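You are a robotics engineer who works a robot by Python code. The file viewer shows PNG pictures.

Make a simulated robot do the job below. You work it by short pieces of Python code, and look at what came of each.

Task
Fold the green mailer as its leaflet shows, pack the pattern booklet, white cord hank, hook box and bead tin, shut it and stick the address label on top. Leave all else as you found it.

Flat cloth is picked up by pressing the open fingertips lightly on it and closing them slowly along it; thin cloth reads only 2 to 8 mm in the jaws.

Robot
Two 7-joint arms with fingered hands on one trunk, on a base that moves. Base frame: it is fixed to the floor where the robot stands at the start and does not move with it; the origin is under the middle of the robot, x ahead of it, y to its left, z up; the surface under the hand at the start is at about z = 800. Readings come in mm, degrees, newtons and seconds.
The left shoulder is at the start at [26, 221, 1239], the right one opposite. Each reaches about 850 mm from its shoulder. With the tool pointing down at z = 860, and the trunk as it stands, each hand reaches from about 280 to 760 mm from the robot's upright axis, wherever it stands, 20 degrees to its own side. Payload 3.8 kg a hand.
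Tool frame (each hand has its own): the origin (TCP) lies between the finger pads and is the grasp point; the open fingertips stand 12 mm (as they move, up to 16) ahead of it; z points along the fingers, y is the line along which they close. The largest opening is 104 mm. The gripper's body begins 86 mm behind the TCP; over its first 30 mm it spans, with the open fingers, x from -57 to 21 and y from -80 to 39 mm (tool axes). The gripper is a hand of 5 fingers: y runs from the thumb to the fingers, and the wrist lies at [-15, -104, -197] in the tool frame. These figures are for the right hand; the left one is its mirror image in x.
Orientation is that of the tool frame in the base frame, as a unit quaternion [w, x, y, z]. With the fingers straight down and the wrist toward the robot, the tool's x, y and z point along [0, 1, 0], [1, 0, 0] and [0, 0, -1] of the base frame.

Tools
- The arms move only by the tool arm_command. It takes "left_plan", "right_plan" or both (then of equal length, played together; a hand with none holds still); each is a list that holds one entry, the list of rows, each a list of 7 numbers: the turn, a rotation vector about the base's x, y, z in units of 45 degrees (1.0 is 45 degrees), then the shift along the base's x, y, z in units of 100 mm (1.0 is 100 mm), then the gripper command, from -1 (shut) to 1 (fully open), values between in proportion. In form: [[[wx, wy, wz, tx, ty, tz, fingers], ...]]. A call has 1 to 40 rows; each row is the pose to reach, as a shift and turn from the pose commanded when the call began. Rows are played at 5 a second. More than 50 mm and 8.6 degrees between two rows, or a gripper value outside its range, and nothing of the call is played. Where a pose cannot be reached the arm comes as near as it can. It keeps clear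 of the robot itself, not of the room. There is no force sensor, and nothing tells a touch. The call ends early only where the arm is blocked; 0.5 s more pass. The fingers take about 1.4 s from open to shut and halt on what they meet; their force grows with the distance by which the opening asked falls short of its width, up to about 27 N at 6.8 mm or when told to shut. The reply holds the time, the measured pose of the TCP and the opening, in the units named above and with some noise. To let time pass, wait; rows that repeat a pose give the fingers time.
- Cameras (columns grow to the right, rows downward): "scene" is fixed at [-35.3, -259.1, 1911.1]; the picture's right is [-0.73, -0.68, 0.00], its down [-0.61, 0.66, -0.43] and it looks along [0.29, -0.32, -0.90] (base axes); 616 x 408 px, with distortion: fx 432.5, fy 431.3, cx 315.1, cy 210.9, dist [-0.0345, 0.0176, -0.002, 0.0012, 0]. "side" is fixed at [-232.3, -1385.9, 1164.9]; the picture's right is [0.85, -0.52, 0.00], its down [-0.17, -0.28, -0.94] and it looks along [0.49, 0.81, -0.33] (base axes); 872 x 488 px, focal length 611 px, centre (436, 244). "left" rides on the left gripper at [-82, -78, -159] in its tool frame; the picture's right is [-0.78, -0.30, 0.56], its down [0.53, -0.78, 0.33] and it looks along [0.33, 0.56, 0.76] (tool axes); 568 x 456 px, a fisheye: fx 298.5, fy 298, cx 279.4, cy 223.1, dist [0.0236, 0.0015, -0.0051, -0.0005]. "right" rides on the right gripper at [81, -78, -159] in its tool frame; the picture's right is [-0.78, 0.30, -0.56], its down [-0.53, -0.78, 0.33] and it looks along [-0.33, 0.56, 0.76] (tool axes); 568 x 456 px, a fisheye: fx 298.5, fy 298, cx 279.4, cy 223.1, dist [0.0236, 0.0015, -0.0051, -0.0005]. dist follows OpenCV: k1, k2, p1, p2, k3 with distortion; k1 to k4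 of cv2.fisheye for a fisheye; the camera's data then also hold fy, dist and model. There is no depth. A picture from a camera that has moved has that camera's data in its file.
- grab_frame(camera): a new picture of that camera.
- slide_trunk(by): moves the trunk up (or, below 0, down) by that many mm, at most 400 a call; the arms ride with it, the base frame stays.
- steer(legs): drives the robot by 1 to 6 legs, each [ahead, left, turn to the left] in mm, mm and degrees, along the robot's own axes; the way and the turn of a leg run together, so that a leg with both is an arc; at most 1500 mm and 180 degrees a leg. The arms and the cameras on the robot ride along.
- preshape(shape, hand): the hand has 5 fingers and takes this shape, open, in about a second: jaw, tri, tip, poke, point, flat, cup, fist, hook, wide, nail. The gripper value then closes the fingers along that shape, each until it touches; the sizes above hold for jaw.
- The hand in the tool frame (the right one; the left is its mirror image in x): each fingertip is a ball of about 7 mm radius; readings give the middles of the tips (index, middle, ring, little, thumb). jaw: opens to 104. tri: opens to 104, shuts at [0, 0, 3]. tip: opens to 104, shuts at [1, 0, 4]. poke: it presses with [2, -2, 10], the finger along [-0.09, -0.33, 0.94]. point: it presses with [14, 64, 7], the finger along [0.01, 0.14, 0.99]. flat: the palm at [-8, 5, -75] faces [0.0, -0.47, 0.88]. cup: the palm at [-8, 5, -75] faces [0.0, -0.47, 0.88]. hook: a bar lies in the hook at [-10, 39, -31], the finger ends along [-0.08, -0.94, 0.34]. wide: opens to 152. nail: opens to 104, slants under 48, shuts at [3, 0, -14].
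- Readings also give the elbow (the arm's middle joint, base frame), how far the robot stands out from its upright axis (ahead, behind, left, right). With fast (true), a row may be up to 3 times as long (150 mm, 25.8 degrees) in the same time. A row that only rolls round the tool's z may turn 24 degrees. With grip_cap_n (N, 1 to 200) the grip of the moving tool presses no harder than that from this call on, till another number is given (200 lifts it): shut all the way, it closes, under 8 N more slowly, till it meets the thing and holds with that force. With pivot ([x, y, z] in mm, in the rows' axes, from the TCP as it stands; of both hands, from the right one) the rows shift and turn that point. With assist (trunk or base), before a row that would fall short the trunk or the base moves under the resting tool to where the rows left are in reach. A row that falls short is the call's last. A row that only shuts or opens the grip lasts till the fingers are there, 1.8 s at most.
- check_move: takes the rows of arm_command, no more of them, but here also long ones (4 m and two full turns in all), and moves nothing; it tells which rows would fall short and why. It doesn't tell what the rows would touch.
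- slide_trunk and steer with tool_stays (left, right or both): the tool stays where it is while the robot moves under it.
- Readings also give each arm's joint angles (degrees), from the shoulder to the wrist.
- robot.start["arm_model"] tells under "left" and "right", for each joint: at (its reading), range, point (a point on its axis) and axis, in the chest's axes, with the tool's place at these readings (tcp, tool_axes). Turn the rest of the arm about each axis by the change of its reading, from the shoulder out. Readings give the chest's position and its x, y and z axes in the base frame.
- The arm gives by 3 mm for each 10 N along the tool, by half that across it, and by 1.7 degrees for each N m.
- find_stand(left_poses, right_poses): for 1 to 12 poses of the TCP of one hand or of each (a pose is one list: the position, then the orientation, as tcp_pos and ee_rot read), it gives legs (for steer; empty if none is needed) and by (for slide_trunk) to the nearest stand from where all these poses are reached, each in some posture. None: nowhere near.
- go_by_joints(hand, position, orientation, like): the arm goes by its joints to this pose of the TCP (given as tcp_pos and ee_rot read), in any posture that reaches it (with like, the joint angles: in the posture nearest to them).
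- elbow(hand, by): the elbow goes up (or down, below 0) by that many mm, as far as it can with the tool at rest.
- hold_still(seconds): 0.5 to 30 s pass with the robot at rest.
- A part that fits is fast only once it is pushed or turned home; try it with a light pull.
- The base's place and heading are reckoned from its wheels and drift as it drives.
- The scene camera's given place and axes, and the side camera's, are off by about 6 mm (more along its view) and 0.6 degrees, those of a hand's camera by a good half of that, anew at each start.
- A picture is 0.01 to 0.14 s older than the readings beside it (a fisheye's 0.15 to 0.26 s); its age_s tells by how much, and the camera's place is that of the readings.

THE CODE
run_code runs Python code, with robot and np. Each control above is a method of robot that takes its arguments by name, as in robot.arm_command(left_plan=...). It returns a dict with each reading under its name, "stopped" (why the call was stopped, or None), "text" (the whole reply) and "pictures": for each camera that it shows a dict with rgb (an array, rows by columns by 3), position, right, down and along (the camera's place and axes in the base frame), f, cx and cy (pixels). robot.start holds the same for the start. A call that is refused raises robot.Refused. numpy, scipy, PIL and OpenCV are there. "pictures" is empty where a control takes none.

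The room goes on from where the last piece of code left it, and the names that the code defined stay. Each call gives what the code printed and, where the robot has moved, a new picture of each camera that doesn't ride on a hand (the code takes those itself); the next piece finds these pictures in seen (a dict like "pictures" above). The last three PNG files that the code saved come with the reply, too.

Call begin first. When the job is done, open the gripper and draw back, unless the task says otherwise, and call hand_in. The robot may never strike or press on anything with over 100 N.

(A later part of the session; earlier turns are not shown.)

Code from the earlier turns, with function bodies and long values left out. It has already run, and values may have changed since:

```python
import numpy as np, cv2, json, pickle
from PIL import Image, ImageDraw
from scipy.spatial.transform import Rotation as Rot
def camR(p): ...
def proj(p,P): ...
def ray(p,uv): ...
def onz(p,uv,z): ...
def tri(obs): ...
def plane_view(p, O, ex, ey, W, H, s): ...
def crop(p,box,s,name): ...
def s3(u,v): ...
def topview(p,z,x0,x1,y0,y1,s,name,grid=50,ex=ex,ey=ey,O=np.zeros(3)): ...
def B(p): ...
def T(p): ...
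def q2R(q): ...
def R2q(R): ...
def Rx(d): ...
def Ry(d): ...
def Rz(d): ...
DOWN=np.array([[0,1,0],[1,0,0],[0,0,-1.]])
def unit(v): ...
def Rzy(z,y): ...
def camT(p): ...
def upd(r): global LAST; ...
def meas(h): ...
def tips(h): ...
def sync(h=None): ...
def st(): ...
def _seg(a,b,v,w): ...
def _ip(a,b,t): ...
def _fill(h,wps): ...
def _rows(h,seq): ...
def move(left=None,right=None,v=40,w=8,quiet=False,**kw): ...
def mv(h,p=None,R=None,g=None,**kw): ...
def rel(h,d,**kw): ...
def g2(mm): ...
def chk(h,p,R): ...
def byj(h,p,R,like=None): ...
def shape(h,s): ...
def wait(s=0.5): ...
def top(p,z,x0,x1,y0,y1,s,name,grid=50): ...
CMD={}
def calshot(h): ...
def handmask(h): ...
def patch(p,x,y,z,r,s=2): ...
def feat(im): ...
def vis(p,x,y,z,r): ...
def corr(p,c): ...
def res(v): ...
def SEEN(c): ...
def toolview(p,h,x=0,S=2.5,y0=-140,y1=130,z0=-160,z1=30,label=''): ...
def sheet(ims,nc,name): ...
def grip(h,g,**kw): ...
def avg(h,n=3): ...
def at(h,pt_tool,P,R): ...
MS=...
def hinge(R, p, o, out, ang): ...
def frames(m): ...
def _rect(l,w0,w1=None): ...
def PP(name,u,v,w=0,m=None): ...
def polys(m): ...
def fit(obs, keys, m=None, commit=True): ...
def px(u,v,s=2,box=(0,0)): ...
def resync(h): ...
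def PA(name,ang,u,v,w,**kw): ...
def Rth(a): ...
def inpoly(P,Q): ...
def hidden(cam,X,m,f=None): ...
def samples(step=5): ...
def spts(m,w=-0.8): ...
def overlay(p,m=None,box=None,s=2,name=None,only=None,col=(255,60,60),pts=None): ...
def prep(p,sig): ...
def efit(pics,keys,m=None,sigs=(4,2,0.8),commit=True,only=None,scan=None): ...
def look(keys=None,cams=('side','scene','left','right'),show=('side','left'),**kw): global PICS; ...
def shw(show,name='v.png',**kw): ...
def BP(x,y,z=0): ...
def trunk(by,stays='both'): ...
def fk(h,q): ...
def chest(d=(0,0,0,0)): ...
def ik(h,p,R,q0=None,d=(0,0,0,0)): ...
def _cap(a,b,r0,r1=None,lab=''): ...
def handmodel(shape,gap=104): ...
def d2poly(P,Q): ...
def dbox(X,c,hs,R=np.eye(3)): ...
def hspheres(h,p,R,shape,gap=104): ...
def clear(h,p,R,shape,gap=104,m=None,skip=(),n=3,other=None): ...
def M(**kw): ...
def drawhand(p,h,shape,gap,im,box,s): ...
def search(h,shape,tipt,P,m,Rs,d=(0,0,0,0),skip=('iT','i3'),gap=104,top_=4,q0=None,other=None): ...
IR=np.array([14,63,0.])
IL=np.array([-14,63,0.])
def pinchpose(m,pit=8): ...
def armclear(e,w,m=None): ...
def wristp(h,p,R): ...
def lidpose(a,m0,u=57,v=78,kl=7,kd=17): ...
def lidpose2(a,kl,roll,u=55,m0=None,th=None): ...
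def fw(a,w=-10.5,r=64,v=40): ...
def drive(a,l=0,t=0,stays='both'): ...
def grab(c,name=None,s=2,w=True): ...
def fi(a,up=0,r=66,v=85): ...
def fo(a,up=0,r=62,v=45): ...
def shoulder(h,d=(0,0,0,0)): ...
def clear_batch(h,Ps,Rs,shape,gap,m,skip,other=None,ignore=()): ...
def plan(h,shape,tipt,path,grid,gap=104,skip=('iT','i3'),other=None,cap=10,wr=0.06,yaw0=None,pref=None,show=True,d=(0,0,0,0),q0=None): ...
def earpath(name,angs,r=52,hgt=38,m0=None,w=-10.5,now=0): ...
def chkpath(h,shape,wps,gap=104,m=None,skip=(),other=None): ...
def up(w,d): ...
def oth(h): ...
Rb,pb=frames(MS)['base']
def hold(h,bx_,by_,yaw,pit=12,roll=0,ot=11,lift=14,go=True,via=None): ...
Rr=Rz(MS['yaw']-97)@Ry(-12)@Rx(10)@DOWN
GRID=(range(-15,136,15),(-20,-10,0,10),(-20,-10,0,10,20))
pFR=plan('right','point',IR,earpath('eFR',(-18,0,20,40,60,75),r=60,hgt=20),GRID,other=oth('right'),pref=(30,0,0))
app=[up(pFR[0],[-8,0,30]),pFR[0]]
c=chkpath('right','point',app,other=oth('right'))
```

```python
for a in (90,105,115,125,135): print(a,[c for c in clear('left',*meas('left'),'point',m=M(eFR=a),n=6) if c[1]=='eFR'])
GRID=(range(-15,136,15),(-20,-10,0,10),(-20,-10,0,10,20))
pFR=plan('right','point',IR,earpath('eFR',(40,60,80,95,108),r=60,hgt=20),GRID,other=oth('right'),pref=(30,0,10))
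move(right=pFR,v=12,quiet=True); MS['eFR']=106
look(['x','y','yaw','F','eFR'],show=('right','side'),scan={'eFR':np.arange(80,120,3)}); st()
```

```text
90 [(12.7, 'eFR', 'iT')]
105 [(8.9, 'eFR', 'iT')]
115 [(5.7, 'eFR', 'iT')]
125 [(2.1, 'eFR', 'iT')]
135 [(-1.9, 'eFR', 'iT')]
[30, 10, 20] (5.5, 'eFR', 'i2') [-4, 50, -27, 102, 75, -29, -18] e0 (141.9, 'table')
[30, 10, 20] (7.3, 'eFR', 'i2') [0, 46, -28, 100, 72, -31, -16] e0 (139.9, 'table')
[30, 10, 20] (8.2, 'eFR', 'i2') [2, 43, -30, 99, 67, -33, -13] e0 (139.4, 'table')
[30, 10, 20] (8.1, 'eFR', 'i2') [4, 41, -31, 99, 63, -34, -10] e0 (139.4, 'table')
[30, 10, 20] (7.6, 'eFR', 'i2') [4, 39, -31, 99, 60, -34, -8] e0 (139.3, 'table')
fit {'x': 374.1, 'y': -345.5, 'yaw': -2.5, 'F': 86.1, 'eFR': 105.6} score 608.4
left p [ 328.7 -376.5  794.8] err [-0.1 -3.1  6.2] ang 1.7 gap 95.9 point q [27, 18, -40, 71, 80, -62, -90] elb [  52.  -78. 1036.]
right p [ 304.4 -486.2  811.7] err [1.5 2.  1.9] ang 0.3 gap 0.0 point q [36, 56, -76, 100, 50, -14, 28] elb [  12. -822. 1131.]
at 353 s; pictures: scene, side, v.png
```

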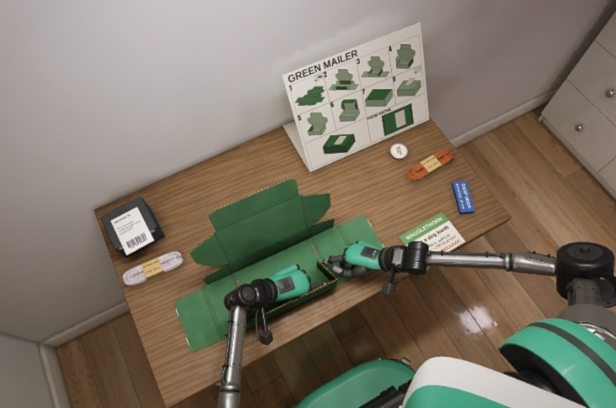

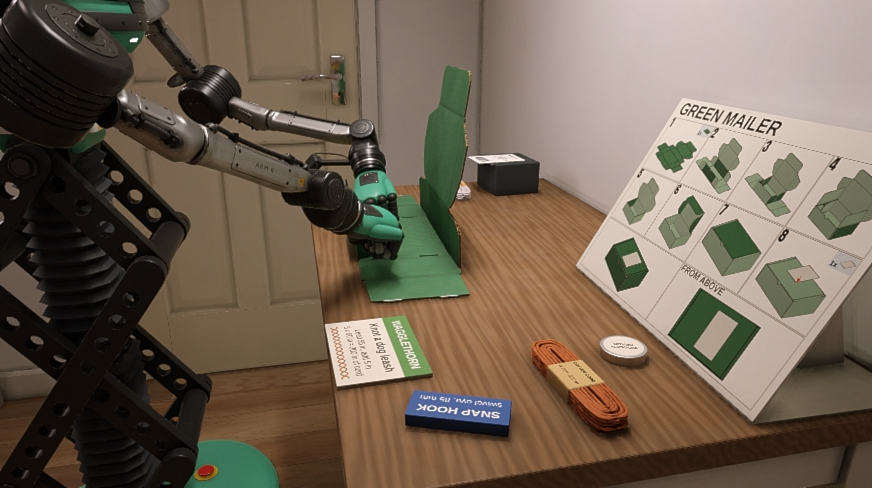

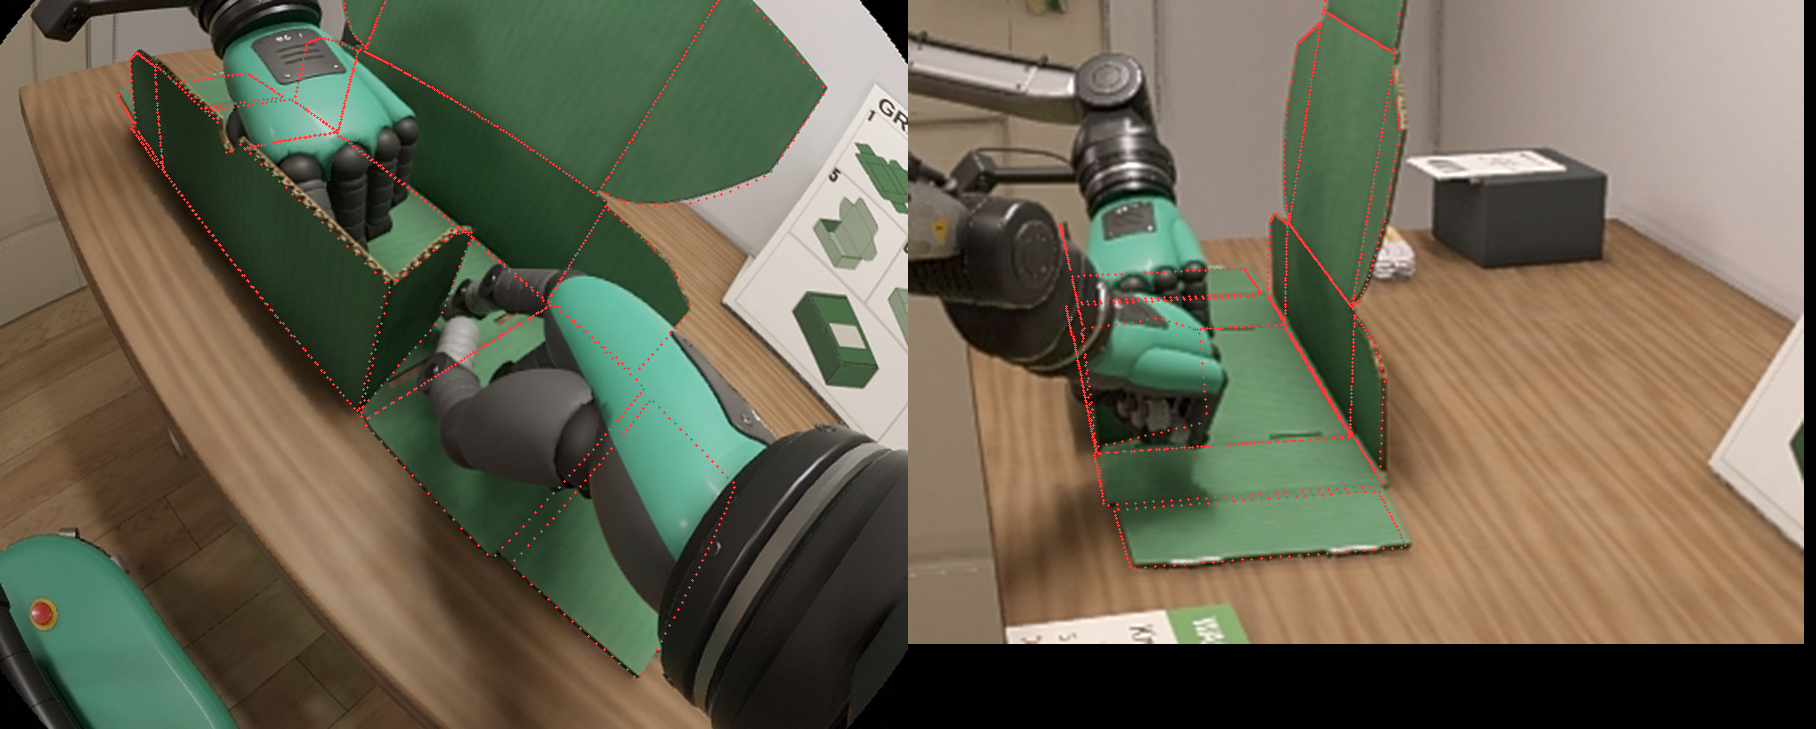

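```python
def earpose(h,name,a,R,r=60,hgt=20,up_=0):
    P=earpath(name,(a,),r=r,hgt=hgt)[0][0]; return (at(h,IR if h=='right' else IL,P+[0,0,up_],R),R)
Re=CMD['right'][1]
move(right=[earpose('right','eFR',a,Re) for a in (90,72,60)],quiet=True)
move(left=[(at('left',IL,PP('base',-64,-90,18),Rr),Rr),(at('left',IL,PP('base',-64,-78,18),Rr),Rr),(at('left',IL,PP('base',-65,-78,-4),Rr),Rr)],v=14,quiet=True)
look(['x','y','yaw','F','eFR'],show=('right',),scan={'eFR':np.arange(55,100,3)})
pFR=plan('right','point',IR,earpath('eFR',(65,85,105,122,138),r=60,hgt=20),GRID,other=oth('right'),pref=(30,0,20))
move(right=pFR,v=14,quiet=True); MS['eFR']=136
look(['eFR'],show=('right',),scan={'eFR':np.arange(120,145,3)})
move(right=pFR[::-1][1:],v=25,quiet=True)
look(['x','y','yaw','F','eFR'],show=('right','side'),scan={'eFR':np.arange(70,120,3)})
```

```text
fit {'x': 375.4, 'y': -343.0, 'yaw': -2.5, 'F': 86.5, 'eFR': 68.6} score 588.7
[45, 10, 20] (6.7, 'eFR', 'i2') [38, 58, -74, 89, 121, -26, -51] e0 (138.5, 'table')
[45, 10, 20] (8.1, 'eFR', 'i2') [41, 55, -76, 88, 118, -25, -47] e0 (139.0, 'table')
[45, 10, 20] (8.4, 'eFR', 'i2') [43, 53, -79, 88, 115, -22, -42] e0 (139.1, 'table')
[60, 10, 20] (8.6, 'eFR', 'i2') [45, 45, -75, 76, 121, -41, -58] e0 (137.6, 'iR')
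[60, 10, 20] (8.0, 'eFR', 'i2') [45, 45, -76, 78, 119, -38, -56] e0 (135.4, 'iR')
fit {'eFR': 133.2} score 550.1
fit {'x': 373.7, 'y': -344.4, 'yaw': -2.5, 'F': 86.4, 'eFR': 90.7} score 588.8
at 362 s; pictures: scene, side, v.png
```

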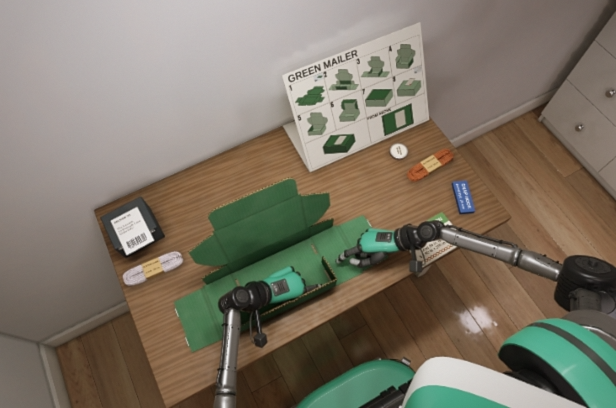

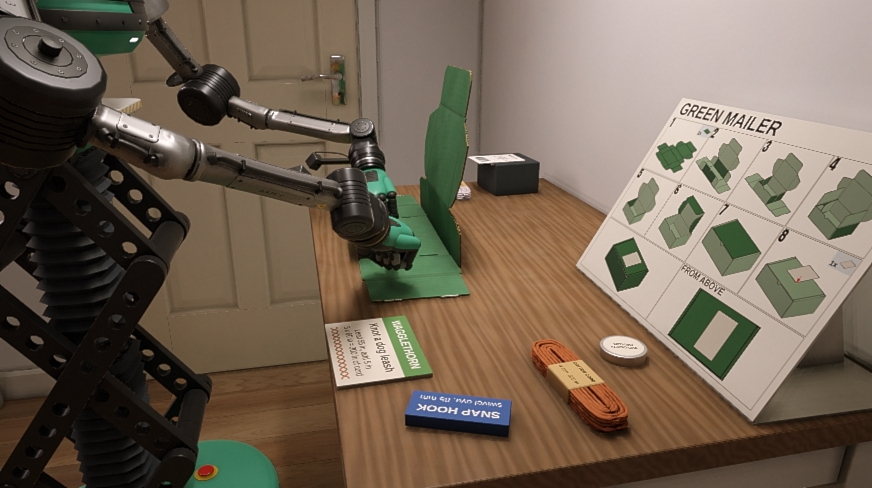

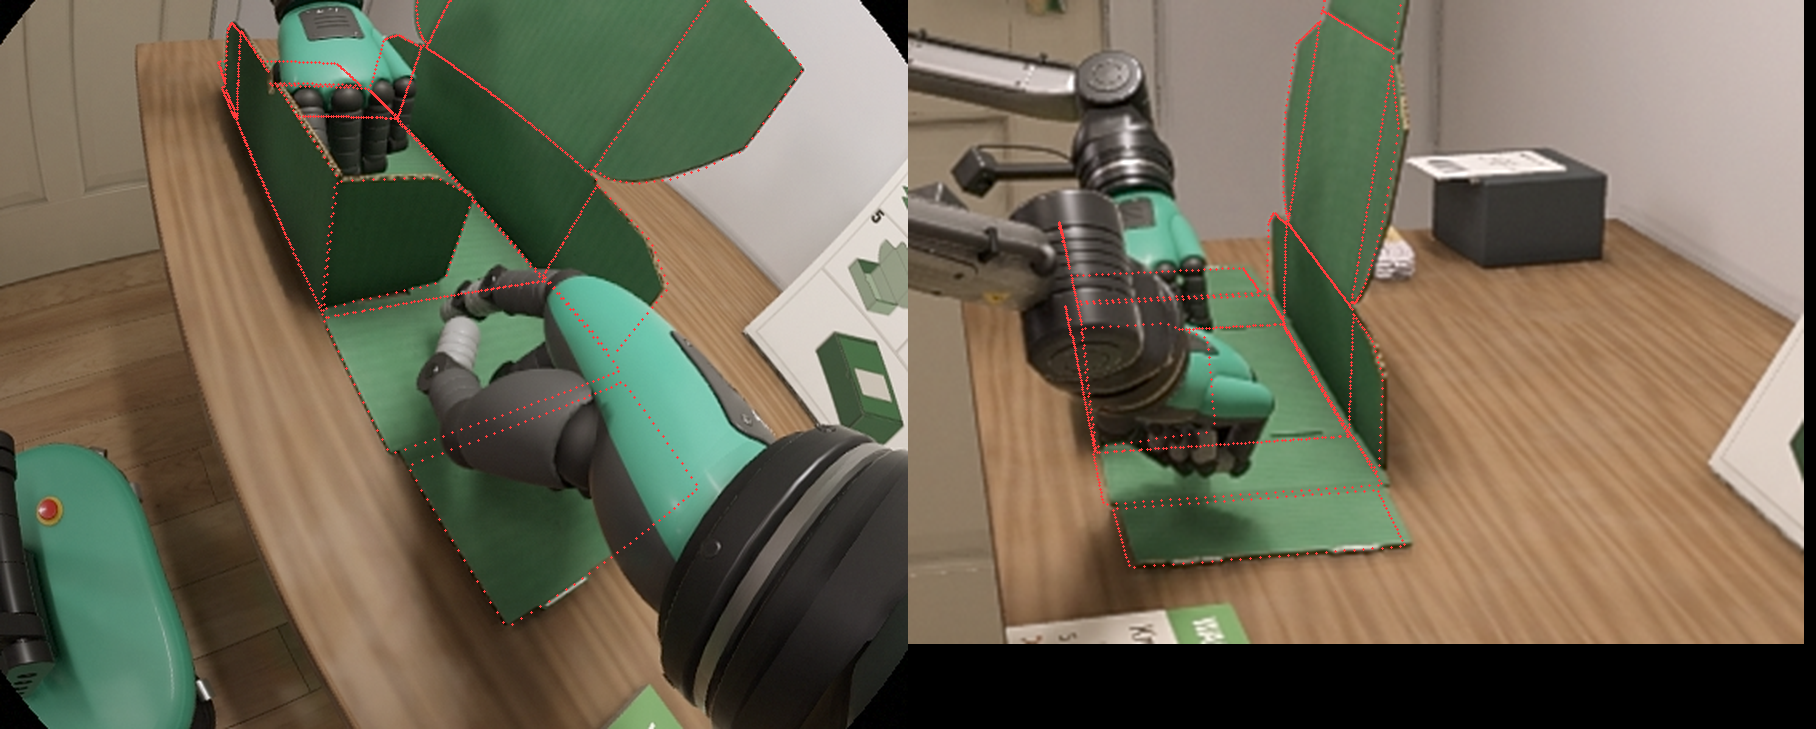

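```python
move(right=[up(CMD['right'],[-10,-70,40])],quiet=True)
w=hold('left',65,-76,-18,-17,0,go=False); print(clear('left',*w,'point',m=M(Bk=89,eBR=135),n=4))
w0=(at('left',IL,PP('base',-30,-60,45),Rz(MS['yaw']-75)@Ry(0)@DOWN),Rz(MS['yaw']-75)@Ry(0)@DOWN)
w1=(at('left',IL,PP('base',20,-60,70),Rz(MS['yaw']-45)@Ry(10)@DOWN),Rz(MS['yaw']-45)@Ry(10)@DOWN)
via=[up(CMD['left'],[12,0,28]),w0,w1,up(w,[-14,0,40]),up(w,[-3,0,14])]
print(chkpath('left','point',via[1:],other=oth('left'),skip=('iT','i3','tT','t3')))
```

```text
hold [(0.3, 'Bk', 'i1'), (3.3, 'table', 'iT'), (16.1, 'base', 'i2')] [35, 2, -43, 70, 18, -75, 19] 0
[(-8.7, 'eBR', 't3'), (-2.2, 'lid', 'palm'), (-0.2, 'Bk', 'i1'), (0.0, 'base', 'iT')]
(-0.3, 'table', 'iT')
at 363 s; pictures: scene, side
```

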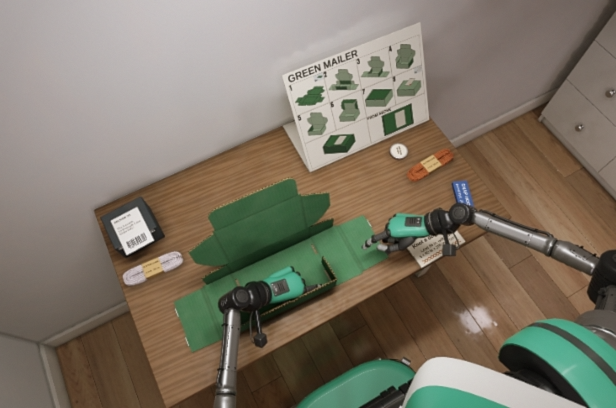

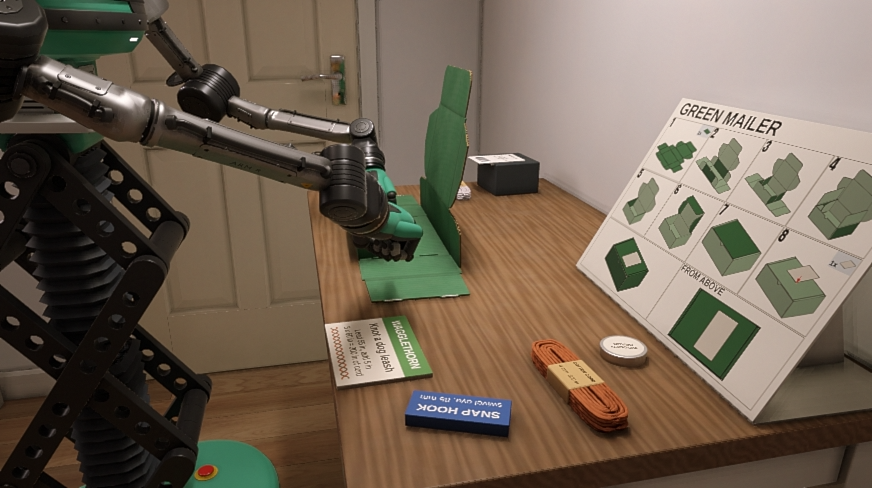

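```python
w=hold('left',65,-58,-14,-16,0,go=False); print(clear('left',*w,'point',m=M(Bk=89,eBR=137),n=4))
via=[up(CMD['left'],[12,0,28]),w0,w1,up(w,[-14,0,40]),up(w,[-3,0,14])]
move(left=via,v=25,quiet=True); trunk(-70); move(left=[up(w,[0,0,-8])],v=10,quiet=True)
look(['x','y','yaw','Bk','lid'],show=('side',))
GRID=(range(30,136,15),(-10,0,10,20),(-10,0,10,20,30))
pBR=plan('right','point',IR,earpath('eBR',(-16,0,20,40,60,80,100,120,139),r=60,hgt=22),GRID,other=oth('right'),pref=(60,0,10),q0=[29,22,-4,59,72,-86,-66])
Rb=frames(MS)['base'][0]
app=[up(pBR[0],Rb@[-30,-45,25]),up(pBR[0],Rb@[0,-35,5]),pBR[0]]; c=chkpath('right','point',app,other=oth('right')); print(c)
if c[0]>1 and move(right=app,quiet=True,v=25):
    move(right=pBR[1:5],v=12,quiet=True); MS['eBR']=58
    look(['x','y','yaw','Bk','eBR'],show=('left','side'),scan={'eBR':np.arange(0,70,3)}); st()
```

```text
hold [(3.3, 'table', 'iT'), (4.4, 'lid', 'palm'), (16.2, 'base', 'i2')] [33, 4, -41, 73, 15, -76, 22] 0
[(0.0, 'base', 'iT'), (0.1, 'eBR', 't3'), (0.4, 'Bk', 'i2'), (3.3, 'lid', 'palm')]
None [-283.0, 173.0] []
left p [ 380.7 -373.4  842.8] err [1.7 1.1 1.1] ang 0.4 gap 0.0 point q [39, 9, -43, 88, 21, -89, 27] elb [ 108. -131.  982.]
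right p [ 295.4 -610.4  849.9] err [-0.   0.5  0.8] ang 0.2 gap 96.4 point q [24, 76, -46, 106, 119, -36, -43] elb [ -32. -875. 1131.]
fit {'x': 378.5, 'y': -342.7, 'yaw': -2.7, 'Bk': 90.2, 'lid': -9.9} score 654.2
[45, -10, 30] (7.3, 'eBR', 'tT') [46, 17, -11, 52, 58, -89, -32] e0 (146.7, 'dR')
[45, -10, 30] (5.6, 'eBR', 'tT') [42, 19, -10, 59, 59, -90, -30] e0 (152.4, 'dR')
[45, -10, 30] (7.8, 'eBR', 'i2') [36, 20, -9, 67, 60, -92, -27] e0 (154.4, 'dR')
[60, 0, 30] (9.3, 'eBR', 'i2') [40, 19, -8, 57, 66, -94, -49] e0 (149.9, 'table')
[60, 10, 30] (10.3, 'eBR', 'i2') [33, 18, -3, 61, 72, -92, -55] e0 (118.4, 'table')
[60, 20, 20] (10.1, 'eBR', 'i2') [21, 15, 1, 74, 74, -83, -62] e0 (101.0, 'table')
[60, 20, 20] (9.5, 'eBR', 'i2') [20, 14, 0, 76, 72, -82, -60] e0 (100.5, 'table')
[60, 20, 20] (7.6, 'eBR', 'i2') [21, 12, -2, 76, 71, -80, -59] e0 (100.2, 'table')
[60, 20, 20] (5.0, 'eBR', 'i2') [24, 10, -3, 74, 70, -79, -59] e0 (101.1, 'table')
(5.8, 'eBR', 'tT')
fit {'x': 381.2, 'y': -341.9, 'yaw': -3.5, 'Bk': 89.0, 'eBR': 60.0} score 605.1
left p [ 384.  -375.2  825.3] err [ 2.  -0.7  5.6] ang 1.5 gap 0.0 point q [40, 11, -47, 87, 22, -85, 30] elb [ 107. -119.  986.]
right p [ 377.6 -554.4  807.8] err [ 0.3 -0.3  2.1] ang 0.3 gap 96.4 point q [44, 39, -46, 62, 111, -71, -55] elb [  85. -762. 1034.]
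at 376 s; pictures: scene, side, v.png
```

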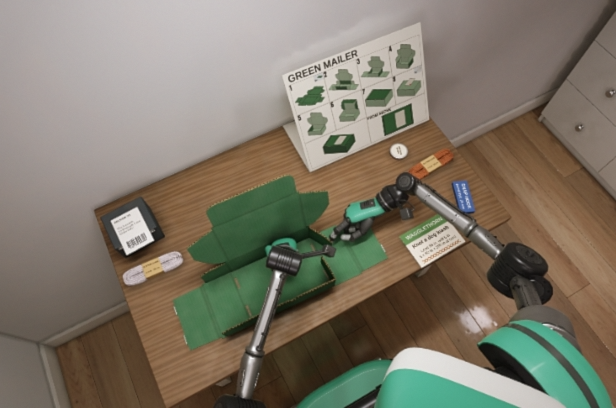

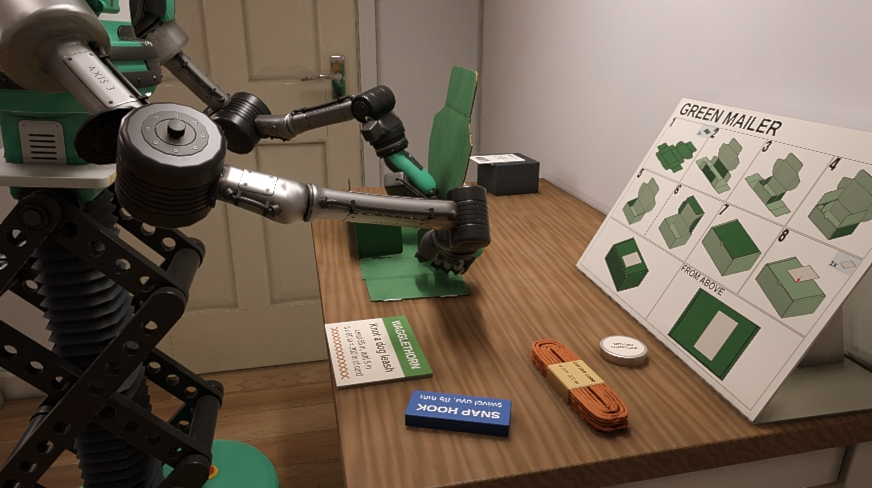

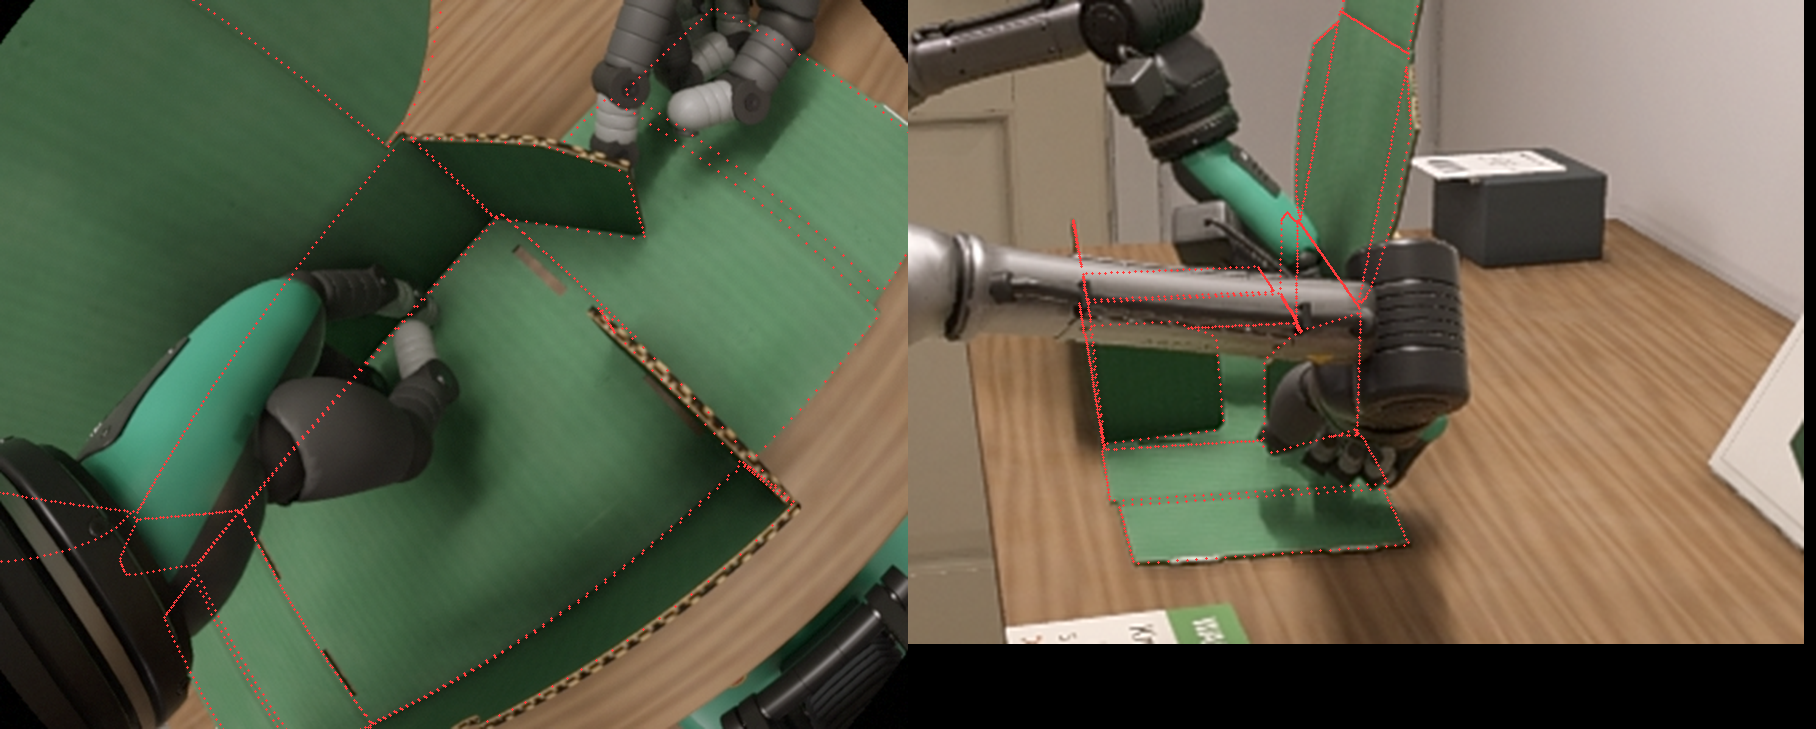

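```python
st(); print(MS); print(len(pBR)); 
import inspect
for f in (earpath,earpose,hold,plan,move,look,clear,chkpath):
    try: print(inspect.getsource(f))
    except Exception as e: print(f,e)
import os; print(os.listdir('.'))
```

```text
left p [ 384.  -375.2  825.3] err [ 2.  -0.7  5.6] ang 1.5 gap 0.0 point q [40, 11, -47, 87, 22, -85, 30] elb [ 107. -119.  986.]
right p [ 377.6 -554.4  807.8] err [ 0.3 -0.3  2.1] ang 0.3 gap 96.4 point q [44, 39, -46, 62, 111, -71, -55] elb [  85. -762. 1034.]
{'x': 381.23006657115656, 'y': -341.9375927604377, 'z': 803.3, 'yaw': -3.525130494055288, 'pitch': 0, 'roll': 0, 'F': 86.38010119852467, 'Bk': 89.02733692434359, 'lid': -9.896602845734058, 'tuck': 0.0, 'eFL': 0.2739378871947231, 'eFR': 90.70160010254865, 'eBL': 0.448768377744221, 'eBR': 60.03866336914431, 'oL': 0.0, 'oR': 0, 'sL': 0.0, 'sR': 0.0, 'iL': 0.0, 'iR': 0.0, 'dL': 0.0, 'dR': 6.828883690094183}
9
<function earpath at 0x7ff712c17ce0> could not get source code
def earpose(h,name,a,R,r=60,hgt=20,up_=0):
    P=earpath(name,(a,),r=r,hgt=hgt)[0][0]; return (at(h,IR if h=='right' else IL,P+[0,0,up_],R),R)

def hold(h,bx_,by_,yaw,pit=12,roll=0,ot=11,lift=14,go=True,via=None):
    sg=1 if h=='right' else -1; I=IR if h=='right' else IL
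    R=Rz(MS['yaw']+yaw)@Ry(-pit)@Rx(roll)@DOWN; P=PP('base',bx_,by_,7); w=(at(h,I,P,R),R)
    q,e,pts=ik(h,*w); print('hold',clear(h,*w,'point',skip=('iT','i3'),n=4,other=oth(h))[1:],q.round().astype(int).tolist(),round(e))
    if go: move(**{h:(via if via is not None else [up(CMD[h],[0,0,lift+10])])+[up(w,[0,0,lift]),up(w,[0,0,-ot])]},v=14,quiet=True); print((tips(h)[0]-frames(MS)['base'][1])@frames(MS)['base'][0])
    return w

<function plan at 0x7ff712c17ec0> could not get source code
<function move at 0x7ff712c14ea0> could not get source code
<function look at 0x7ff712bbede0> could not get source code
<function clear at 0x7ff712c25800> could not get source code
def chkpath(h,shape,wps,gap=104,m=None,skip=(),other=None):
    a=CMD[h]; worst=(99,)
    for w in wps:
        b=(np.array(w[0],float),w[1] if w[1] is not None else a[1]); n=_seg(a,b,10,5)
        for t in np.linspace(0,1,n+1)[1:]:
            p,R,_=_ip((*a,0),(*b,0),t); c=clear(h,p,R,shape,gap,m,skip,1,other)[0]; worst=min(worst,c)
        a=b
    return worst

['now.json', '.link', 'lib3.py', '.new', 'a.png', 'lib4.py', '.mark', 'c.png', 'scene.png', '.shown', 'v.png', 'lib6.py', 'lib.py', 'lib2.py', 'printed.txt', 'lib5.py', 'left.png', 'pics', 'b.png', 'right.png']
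at 376 s; pictures: none, as the robot has not moved
```

```python
print(GRID); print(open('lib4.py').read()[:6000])
pB2=plan('right','point',IR,earpath('eBR',(60,80,100,120,138),r=60,hgt=22),GRID,other=oth('right'),pref=(60,0,10))
for w in pBR: print(w[0].round(), np.round(Rot.from_matrix(w[1]@DOWN.T).as_euler('ZYX',degrees=True)))
print(CMD['right'][0])
```

```text
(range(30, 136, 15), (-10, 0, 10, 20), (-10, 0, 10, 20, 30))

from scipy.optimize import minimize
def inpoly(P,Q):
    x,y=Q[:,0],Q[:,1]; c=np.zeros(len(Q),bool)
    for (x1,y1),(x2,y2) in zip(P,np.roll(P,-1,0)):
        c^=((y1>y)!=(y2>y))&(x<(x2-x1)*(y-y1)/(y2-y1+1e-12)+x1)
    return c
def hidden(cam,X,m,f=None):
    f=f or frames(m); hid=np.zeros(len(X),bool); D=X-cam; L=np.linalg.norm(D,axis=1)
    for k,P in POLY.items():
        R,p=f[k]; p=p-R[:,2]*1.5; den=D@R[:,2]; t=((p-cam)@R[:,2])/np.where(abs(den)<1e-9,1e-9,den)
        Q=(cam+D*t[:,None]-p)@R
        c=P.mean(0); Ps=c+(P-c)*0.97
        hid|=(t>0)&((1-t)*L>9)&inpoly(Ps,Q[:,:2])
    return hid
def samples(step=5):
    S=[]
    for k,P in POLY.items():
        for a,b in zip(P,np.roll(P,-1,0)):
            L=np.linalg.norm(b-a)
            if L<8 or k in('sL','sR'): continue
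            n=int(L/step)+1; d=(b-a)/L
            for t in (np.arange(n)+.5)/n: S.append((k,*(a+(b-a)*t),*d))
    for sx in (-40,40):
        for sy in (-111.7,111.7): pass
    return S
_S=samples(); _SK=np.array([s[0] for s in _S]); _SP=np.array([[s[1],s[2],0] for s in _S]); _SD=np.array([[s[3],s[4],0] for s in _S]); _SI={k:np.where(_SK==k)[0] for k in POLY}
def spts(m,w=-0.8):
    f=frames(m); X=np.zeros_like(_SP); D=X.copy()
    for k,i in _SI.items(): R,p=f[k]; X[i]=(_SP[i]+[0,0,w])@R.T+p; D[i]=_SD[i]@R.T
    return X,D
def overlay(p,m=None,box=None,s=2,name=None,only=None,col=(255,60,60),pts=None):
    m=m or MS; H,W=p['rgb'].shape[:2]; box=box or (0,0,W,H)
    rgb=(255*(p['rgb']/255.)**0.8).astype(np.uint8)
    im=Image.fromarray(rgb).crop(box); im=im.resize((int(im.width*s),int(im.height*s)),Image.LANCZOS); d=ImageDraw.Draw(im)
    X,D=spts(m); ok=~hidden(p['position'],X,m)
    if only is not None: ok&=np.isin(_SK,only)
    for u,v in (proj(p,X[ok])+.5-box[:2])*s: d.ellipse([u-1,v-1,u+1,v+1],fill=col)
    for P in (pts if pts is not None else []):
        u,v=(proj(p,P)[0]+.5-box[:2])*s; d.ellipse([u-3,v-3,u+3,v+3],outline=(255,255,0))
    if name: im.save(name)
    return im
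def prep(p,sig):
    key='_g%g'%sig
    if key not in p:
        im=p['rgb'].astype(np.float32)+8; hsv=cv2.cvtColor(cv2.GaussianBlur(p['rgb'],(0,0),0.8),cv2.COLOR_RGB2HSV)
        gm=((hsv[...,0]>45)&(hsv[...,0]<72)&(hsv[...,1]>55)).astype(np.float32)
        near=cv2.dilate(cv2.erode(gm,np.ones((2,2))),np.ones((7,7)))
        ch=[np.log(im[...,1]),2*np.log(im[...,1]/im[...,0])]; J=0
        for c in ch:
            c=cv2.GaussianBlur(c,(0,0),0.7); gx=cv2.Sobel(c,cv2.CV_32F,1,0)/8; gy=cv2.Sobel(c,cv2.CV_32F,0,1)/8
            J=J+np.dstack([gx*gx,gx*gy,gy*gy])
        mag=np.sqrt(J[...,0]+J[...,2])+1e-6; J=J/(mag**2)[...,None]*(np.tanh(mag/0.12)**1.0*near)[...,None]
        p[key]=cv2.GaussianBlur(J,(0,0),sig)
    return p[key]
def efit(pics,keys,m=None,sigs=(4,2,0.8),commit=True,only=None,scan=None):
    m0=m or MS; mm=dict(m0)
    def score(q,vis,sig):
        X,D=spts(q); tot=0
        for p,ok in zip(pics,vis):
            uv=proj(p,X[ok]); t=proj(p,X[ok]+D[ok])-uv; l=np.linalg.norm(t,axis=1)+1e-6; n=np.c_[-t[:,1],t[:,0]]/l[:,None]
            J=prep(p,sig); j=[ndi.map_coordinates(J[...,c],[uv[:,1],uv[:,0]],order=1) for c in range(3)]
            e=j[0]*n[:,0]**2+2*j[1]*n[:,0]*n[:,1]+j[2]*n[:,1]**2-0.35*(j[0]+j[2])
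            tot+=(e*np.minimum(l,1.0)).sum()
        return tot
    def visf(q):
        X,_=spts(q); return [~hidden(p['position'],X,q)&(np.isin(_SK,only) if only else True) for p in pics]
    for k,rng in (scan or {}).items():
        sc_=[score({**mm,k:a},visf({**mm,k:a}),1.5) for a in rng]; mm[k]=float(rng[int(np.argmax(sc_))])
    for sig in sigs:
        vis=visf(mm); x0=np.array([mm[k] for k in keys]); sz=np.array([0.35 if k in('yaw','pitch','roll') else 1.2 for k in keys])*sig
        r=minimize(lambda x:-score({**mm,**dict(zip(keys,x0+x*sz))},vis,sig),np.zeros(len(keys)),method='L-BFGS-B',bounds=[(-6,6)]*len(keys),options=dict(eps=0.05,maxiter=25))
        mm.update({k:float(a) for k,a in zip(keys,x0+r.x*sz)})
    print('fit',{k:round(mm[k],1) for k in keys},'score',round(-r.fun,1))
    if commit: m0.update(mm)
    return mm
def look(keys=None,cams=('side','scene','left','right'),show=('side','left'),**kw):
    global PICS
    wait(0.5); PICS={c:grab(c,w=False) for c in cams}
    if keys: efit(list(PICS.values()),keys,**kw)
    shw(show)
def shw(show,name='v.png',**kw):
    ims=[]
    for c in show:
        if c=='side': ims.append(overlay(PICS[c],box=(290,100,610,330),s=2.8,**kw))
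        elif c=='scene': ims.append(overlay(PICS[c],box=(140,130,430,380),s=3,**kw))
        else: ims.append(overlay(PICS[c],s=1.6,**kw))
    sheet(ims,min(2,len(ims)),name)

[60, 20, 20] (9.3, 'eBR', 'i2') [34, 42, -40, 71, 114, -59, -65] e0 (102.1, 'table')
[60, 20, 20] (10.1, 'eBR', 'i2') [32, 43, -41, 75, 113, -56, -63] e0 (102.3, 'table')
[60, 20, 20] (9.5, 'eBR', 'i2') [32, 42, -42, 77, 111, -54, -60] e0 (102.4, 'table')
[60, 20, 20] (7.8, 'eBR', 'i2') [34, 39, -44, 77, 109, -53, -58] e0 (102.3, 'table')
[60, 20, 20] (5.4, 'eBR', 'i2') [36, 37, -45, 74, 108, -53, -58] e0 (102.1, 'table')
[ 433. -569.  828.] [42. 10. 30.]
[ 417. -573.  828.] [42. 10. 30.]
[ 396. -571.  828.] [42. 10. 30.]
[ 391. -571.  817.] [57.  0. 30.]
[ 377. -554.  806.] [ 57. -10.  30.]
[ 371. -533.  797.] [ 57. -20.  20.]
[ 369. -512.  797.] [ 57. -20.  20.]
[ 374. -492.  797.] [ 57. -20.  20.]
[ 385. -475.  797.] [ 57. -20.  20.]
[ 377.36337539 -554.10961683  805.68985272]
at 376 s; pictures: none, as the robot has not moved
```

```python
move(right=pB2[1:4],v=12,w=5)
MS['eBR']=120
look(['x','y','yaw','F','Bk','eBR','eFR','lid'],show=('side','scene','left','right'))
```

```text
left p [ 384.7 -375.4  824.7] err [ 2.7 -0.9  5. ] ang 1.7 gap 0.0 point q [40, 11, -47, 87, 22, -85, 30] elb [ 107. -119.  986.]
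right p [ 374.3 -490.2  798.4] err [-0.8  0.6 -0.2] ang 0.4 gap 96.4 point q [34, 40, -44, 78, 109, -52, -58] elb [  50. -771. 1012.]
fit {'x': 378.7, 'y': -342.0, 'yaw': -3.6, 'F': 87.2, 'Bk': 86.2, 'eBR': 121.2, 'eFR': 92.7, 'lid': -9.0} score 611.6
at 378 s; pictures: scene, side, v.png
```

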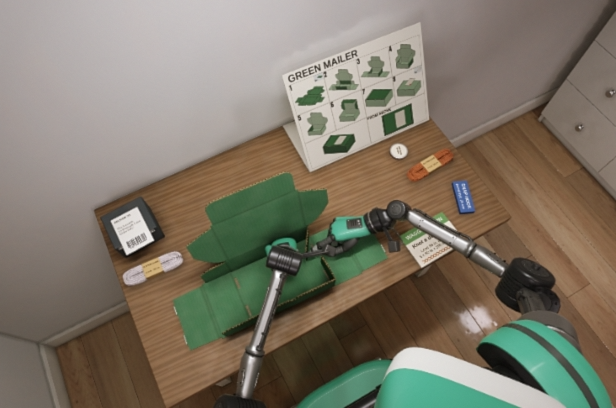

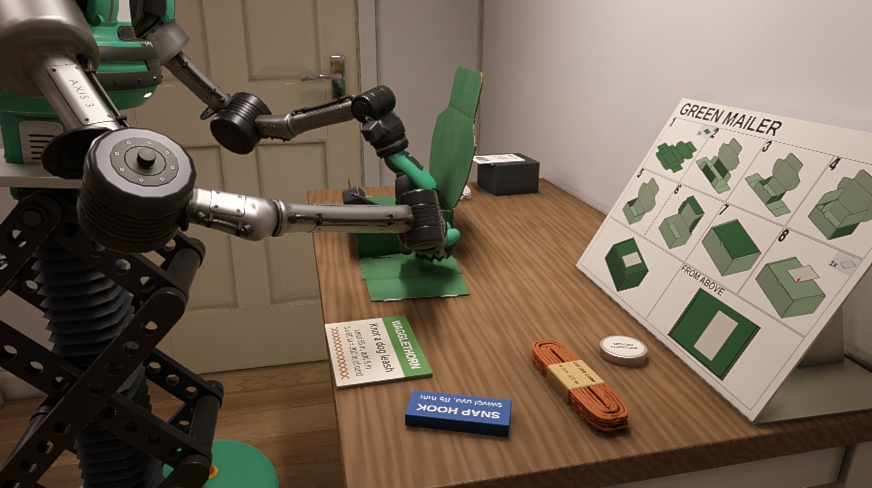

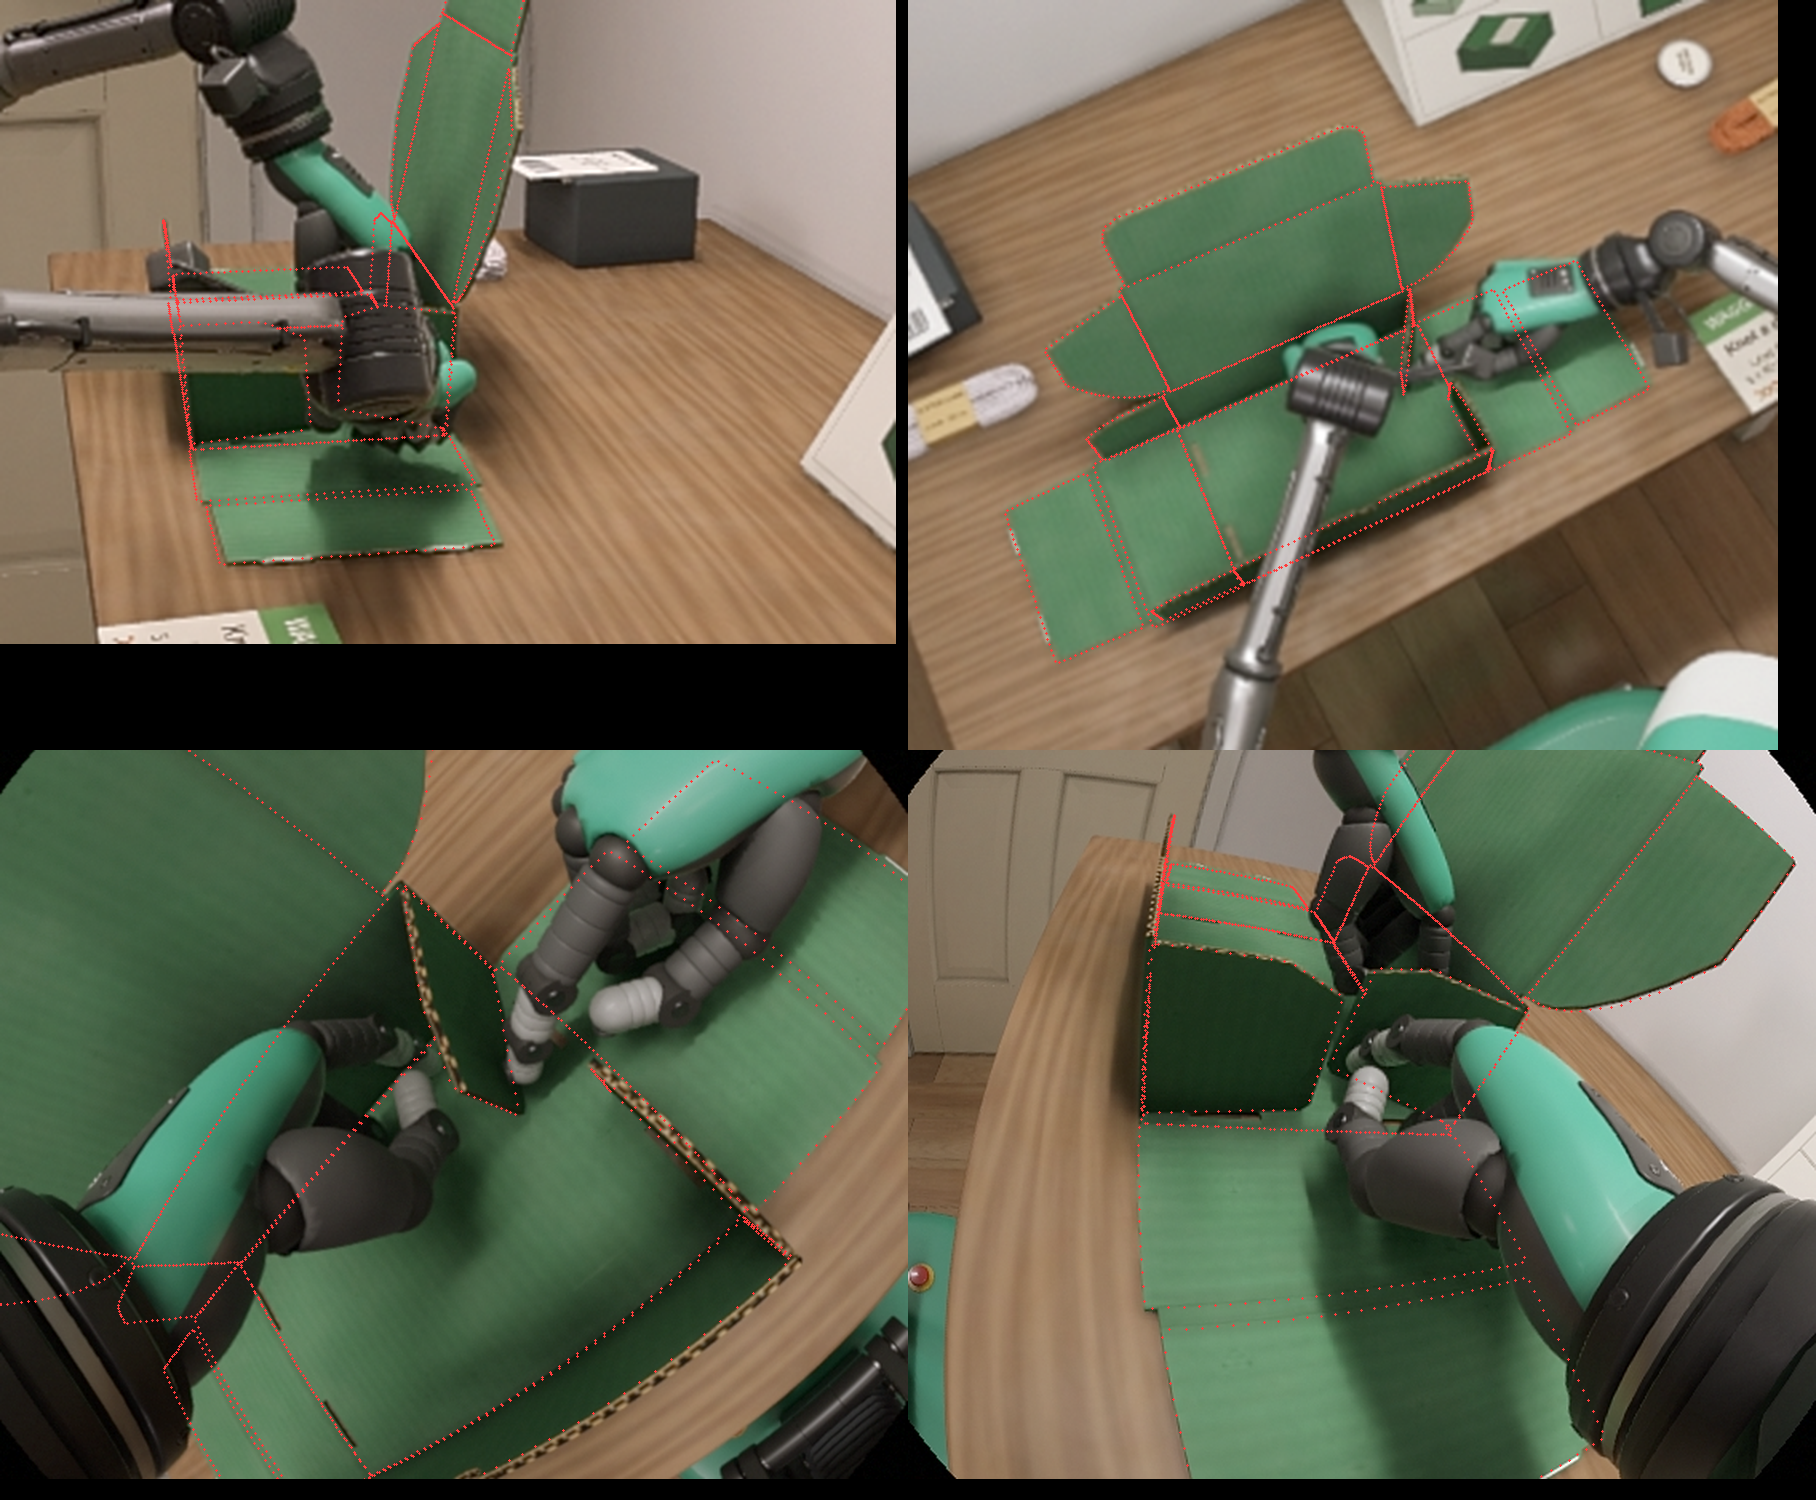

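```python
R_=pB2[-1][1]
w=earpose('right','eBR',134,R_,r=60,hgt=22)
move(right=[w],v=8,w=5,quiet=True); MS['eBR']=134
look(['x','y','yaw','Bk','eBR'],cams=('left','right','scene'),show=('left',))
im1=Image.open('v.png').copy()
mx=MS['eBR']
move(right=[earpose('right','eBR',a,R_,r=60,hgt=22) for a in (120,100,75)],v=14,quiet=True); MS['eBR']=92
look(['x','y','yaw','Bk','eBR','eFR','F'],show=('left',))
sheet([im1,Image.open('v.png').copy()],2,'v.png')
```

```text
fit {'x': 378.9, 'y': -342.9, 'yaw': -3.3, 'Bk': 84.4, 'eBR': 133.7} score 495.3
fit {'x': 379.2, 'y': -342.1, 'yaw': -3.4, 'Bk': 83.9, 'eBR': 92.4, 'eFR': 93.1, 'F': 86.8} score 666.0
at 382 s; pictures: scene, side, v.png
```

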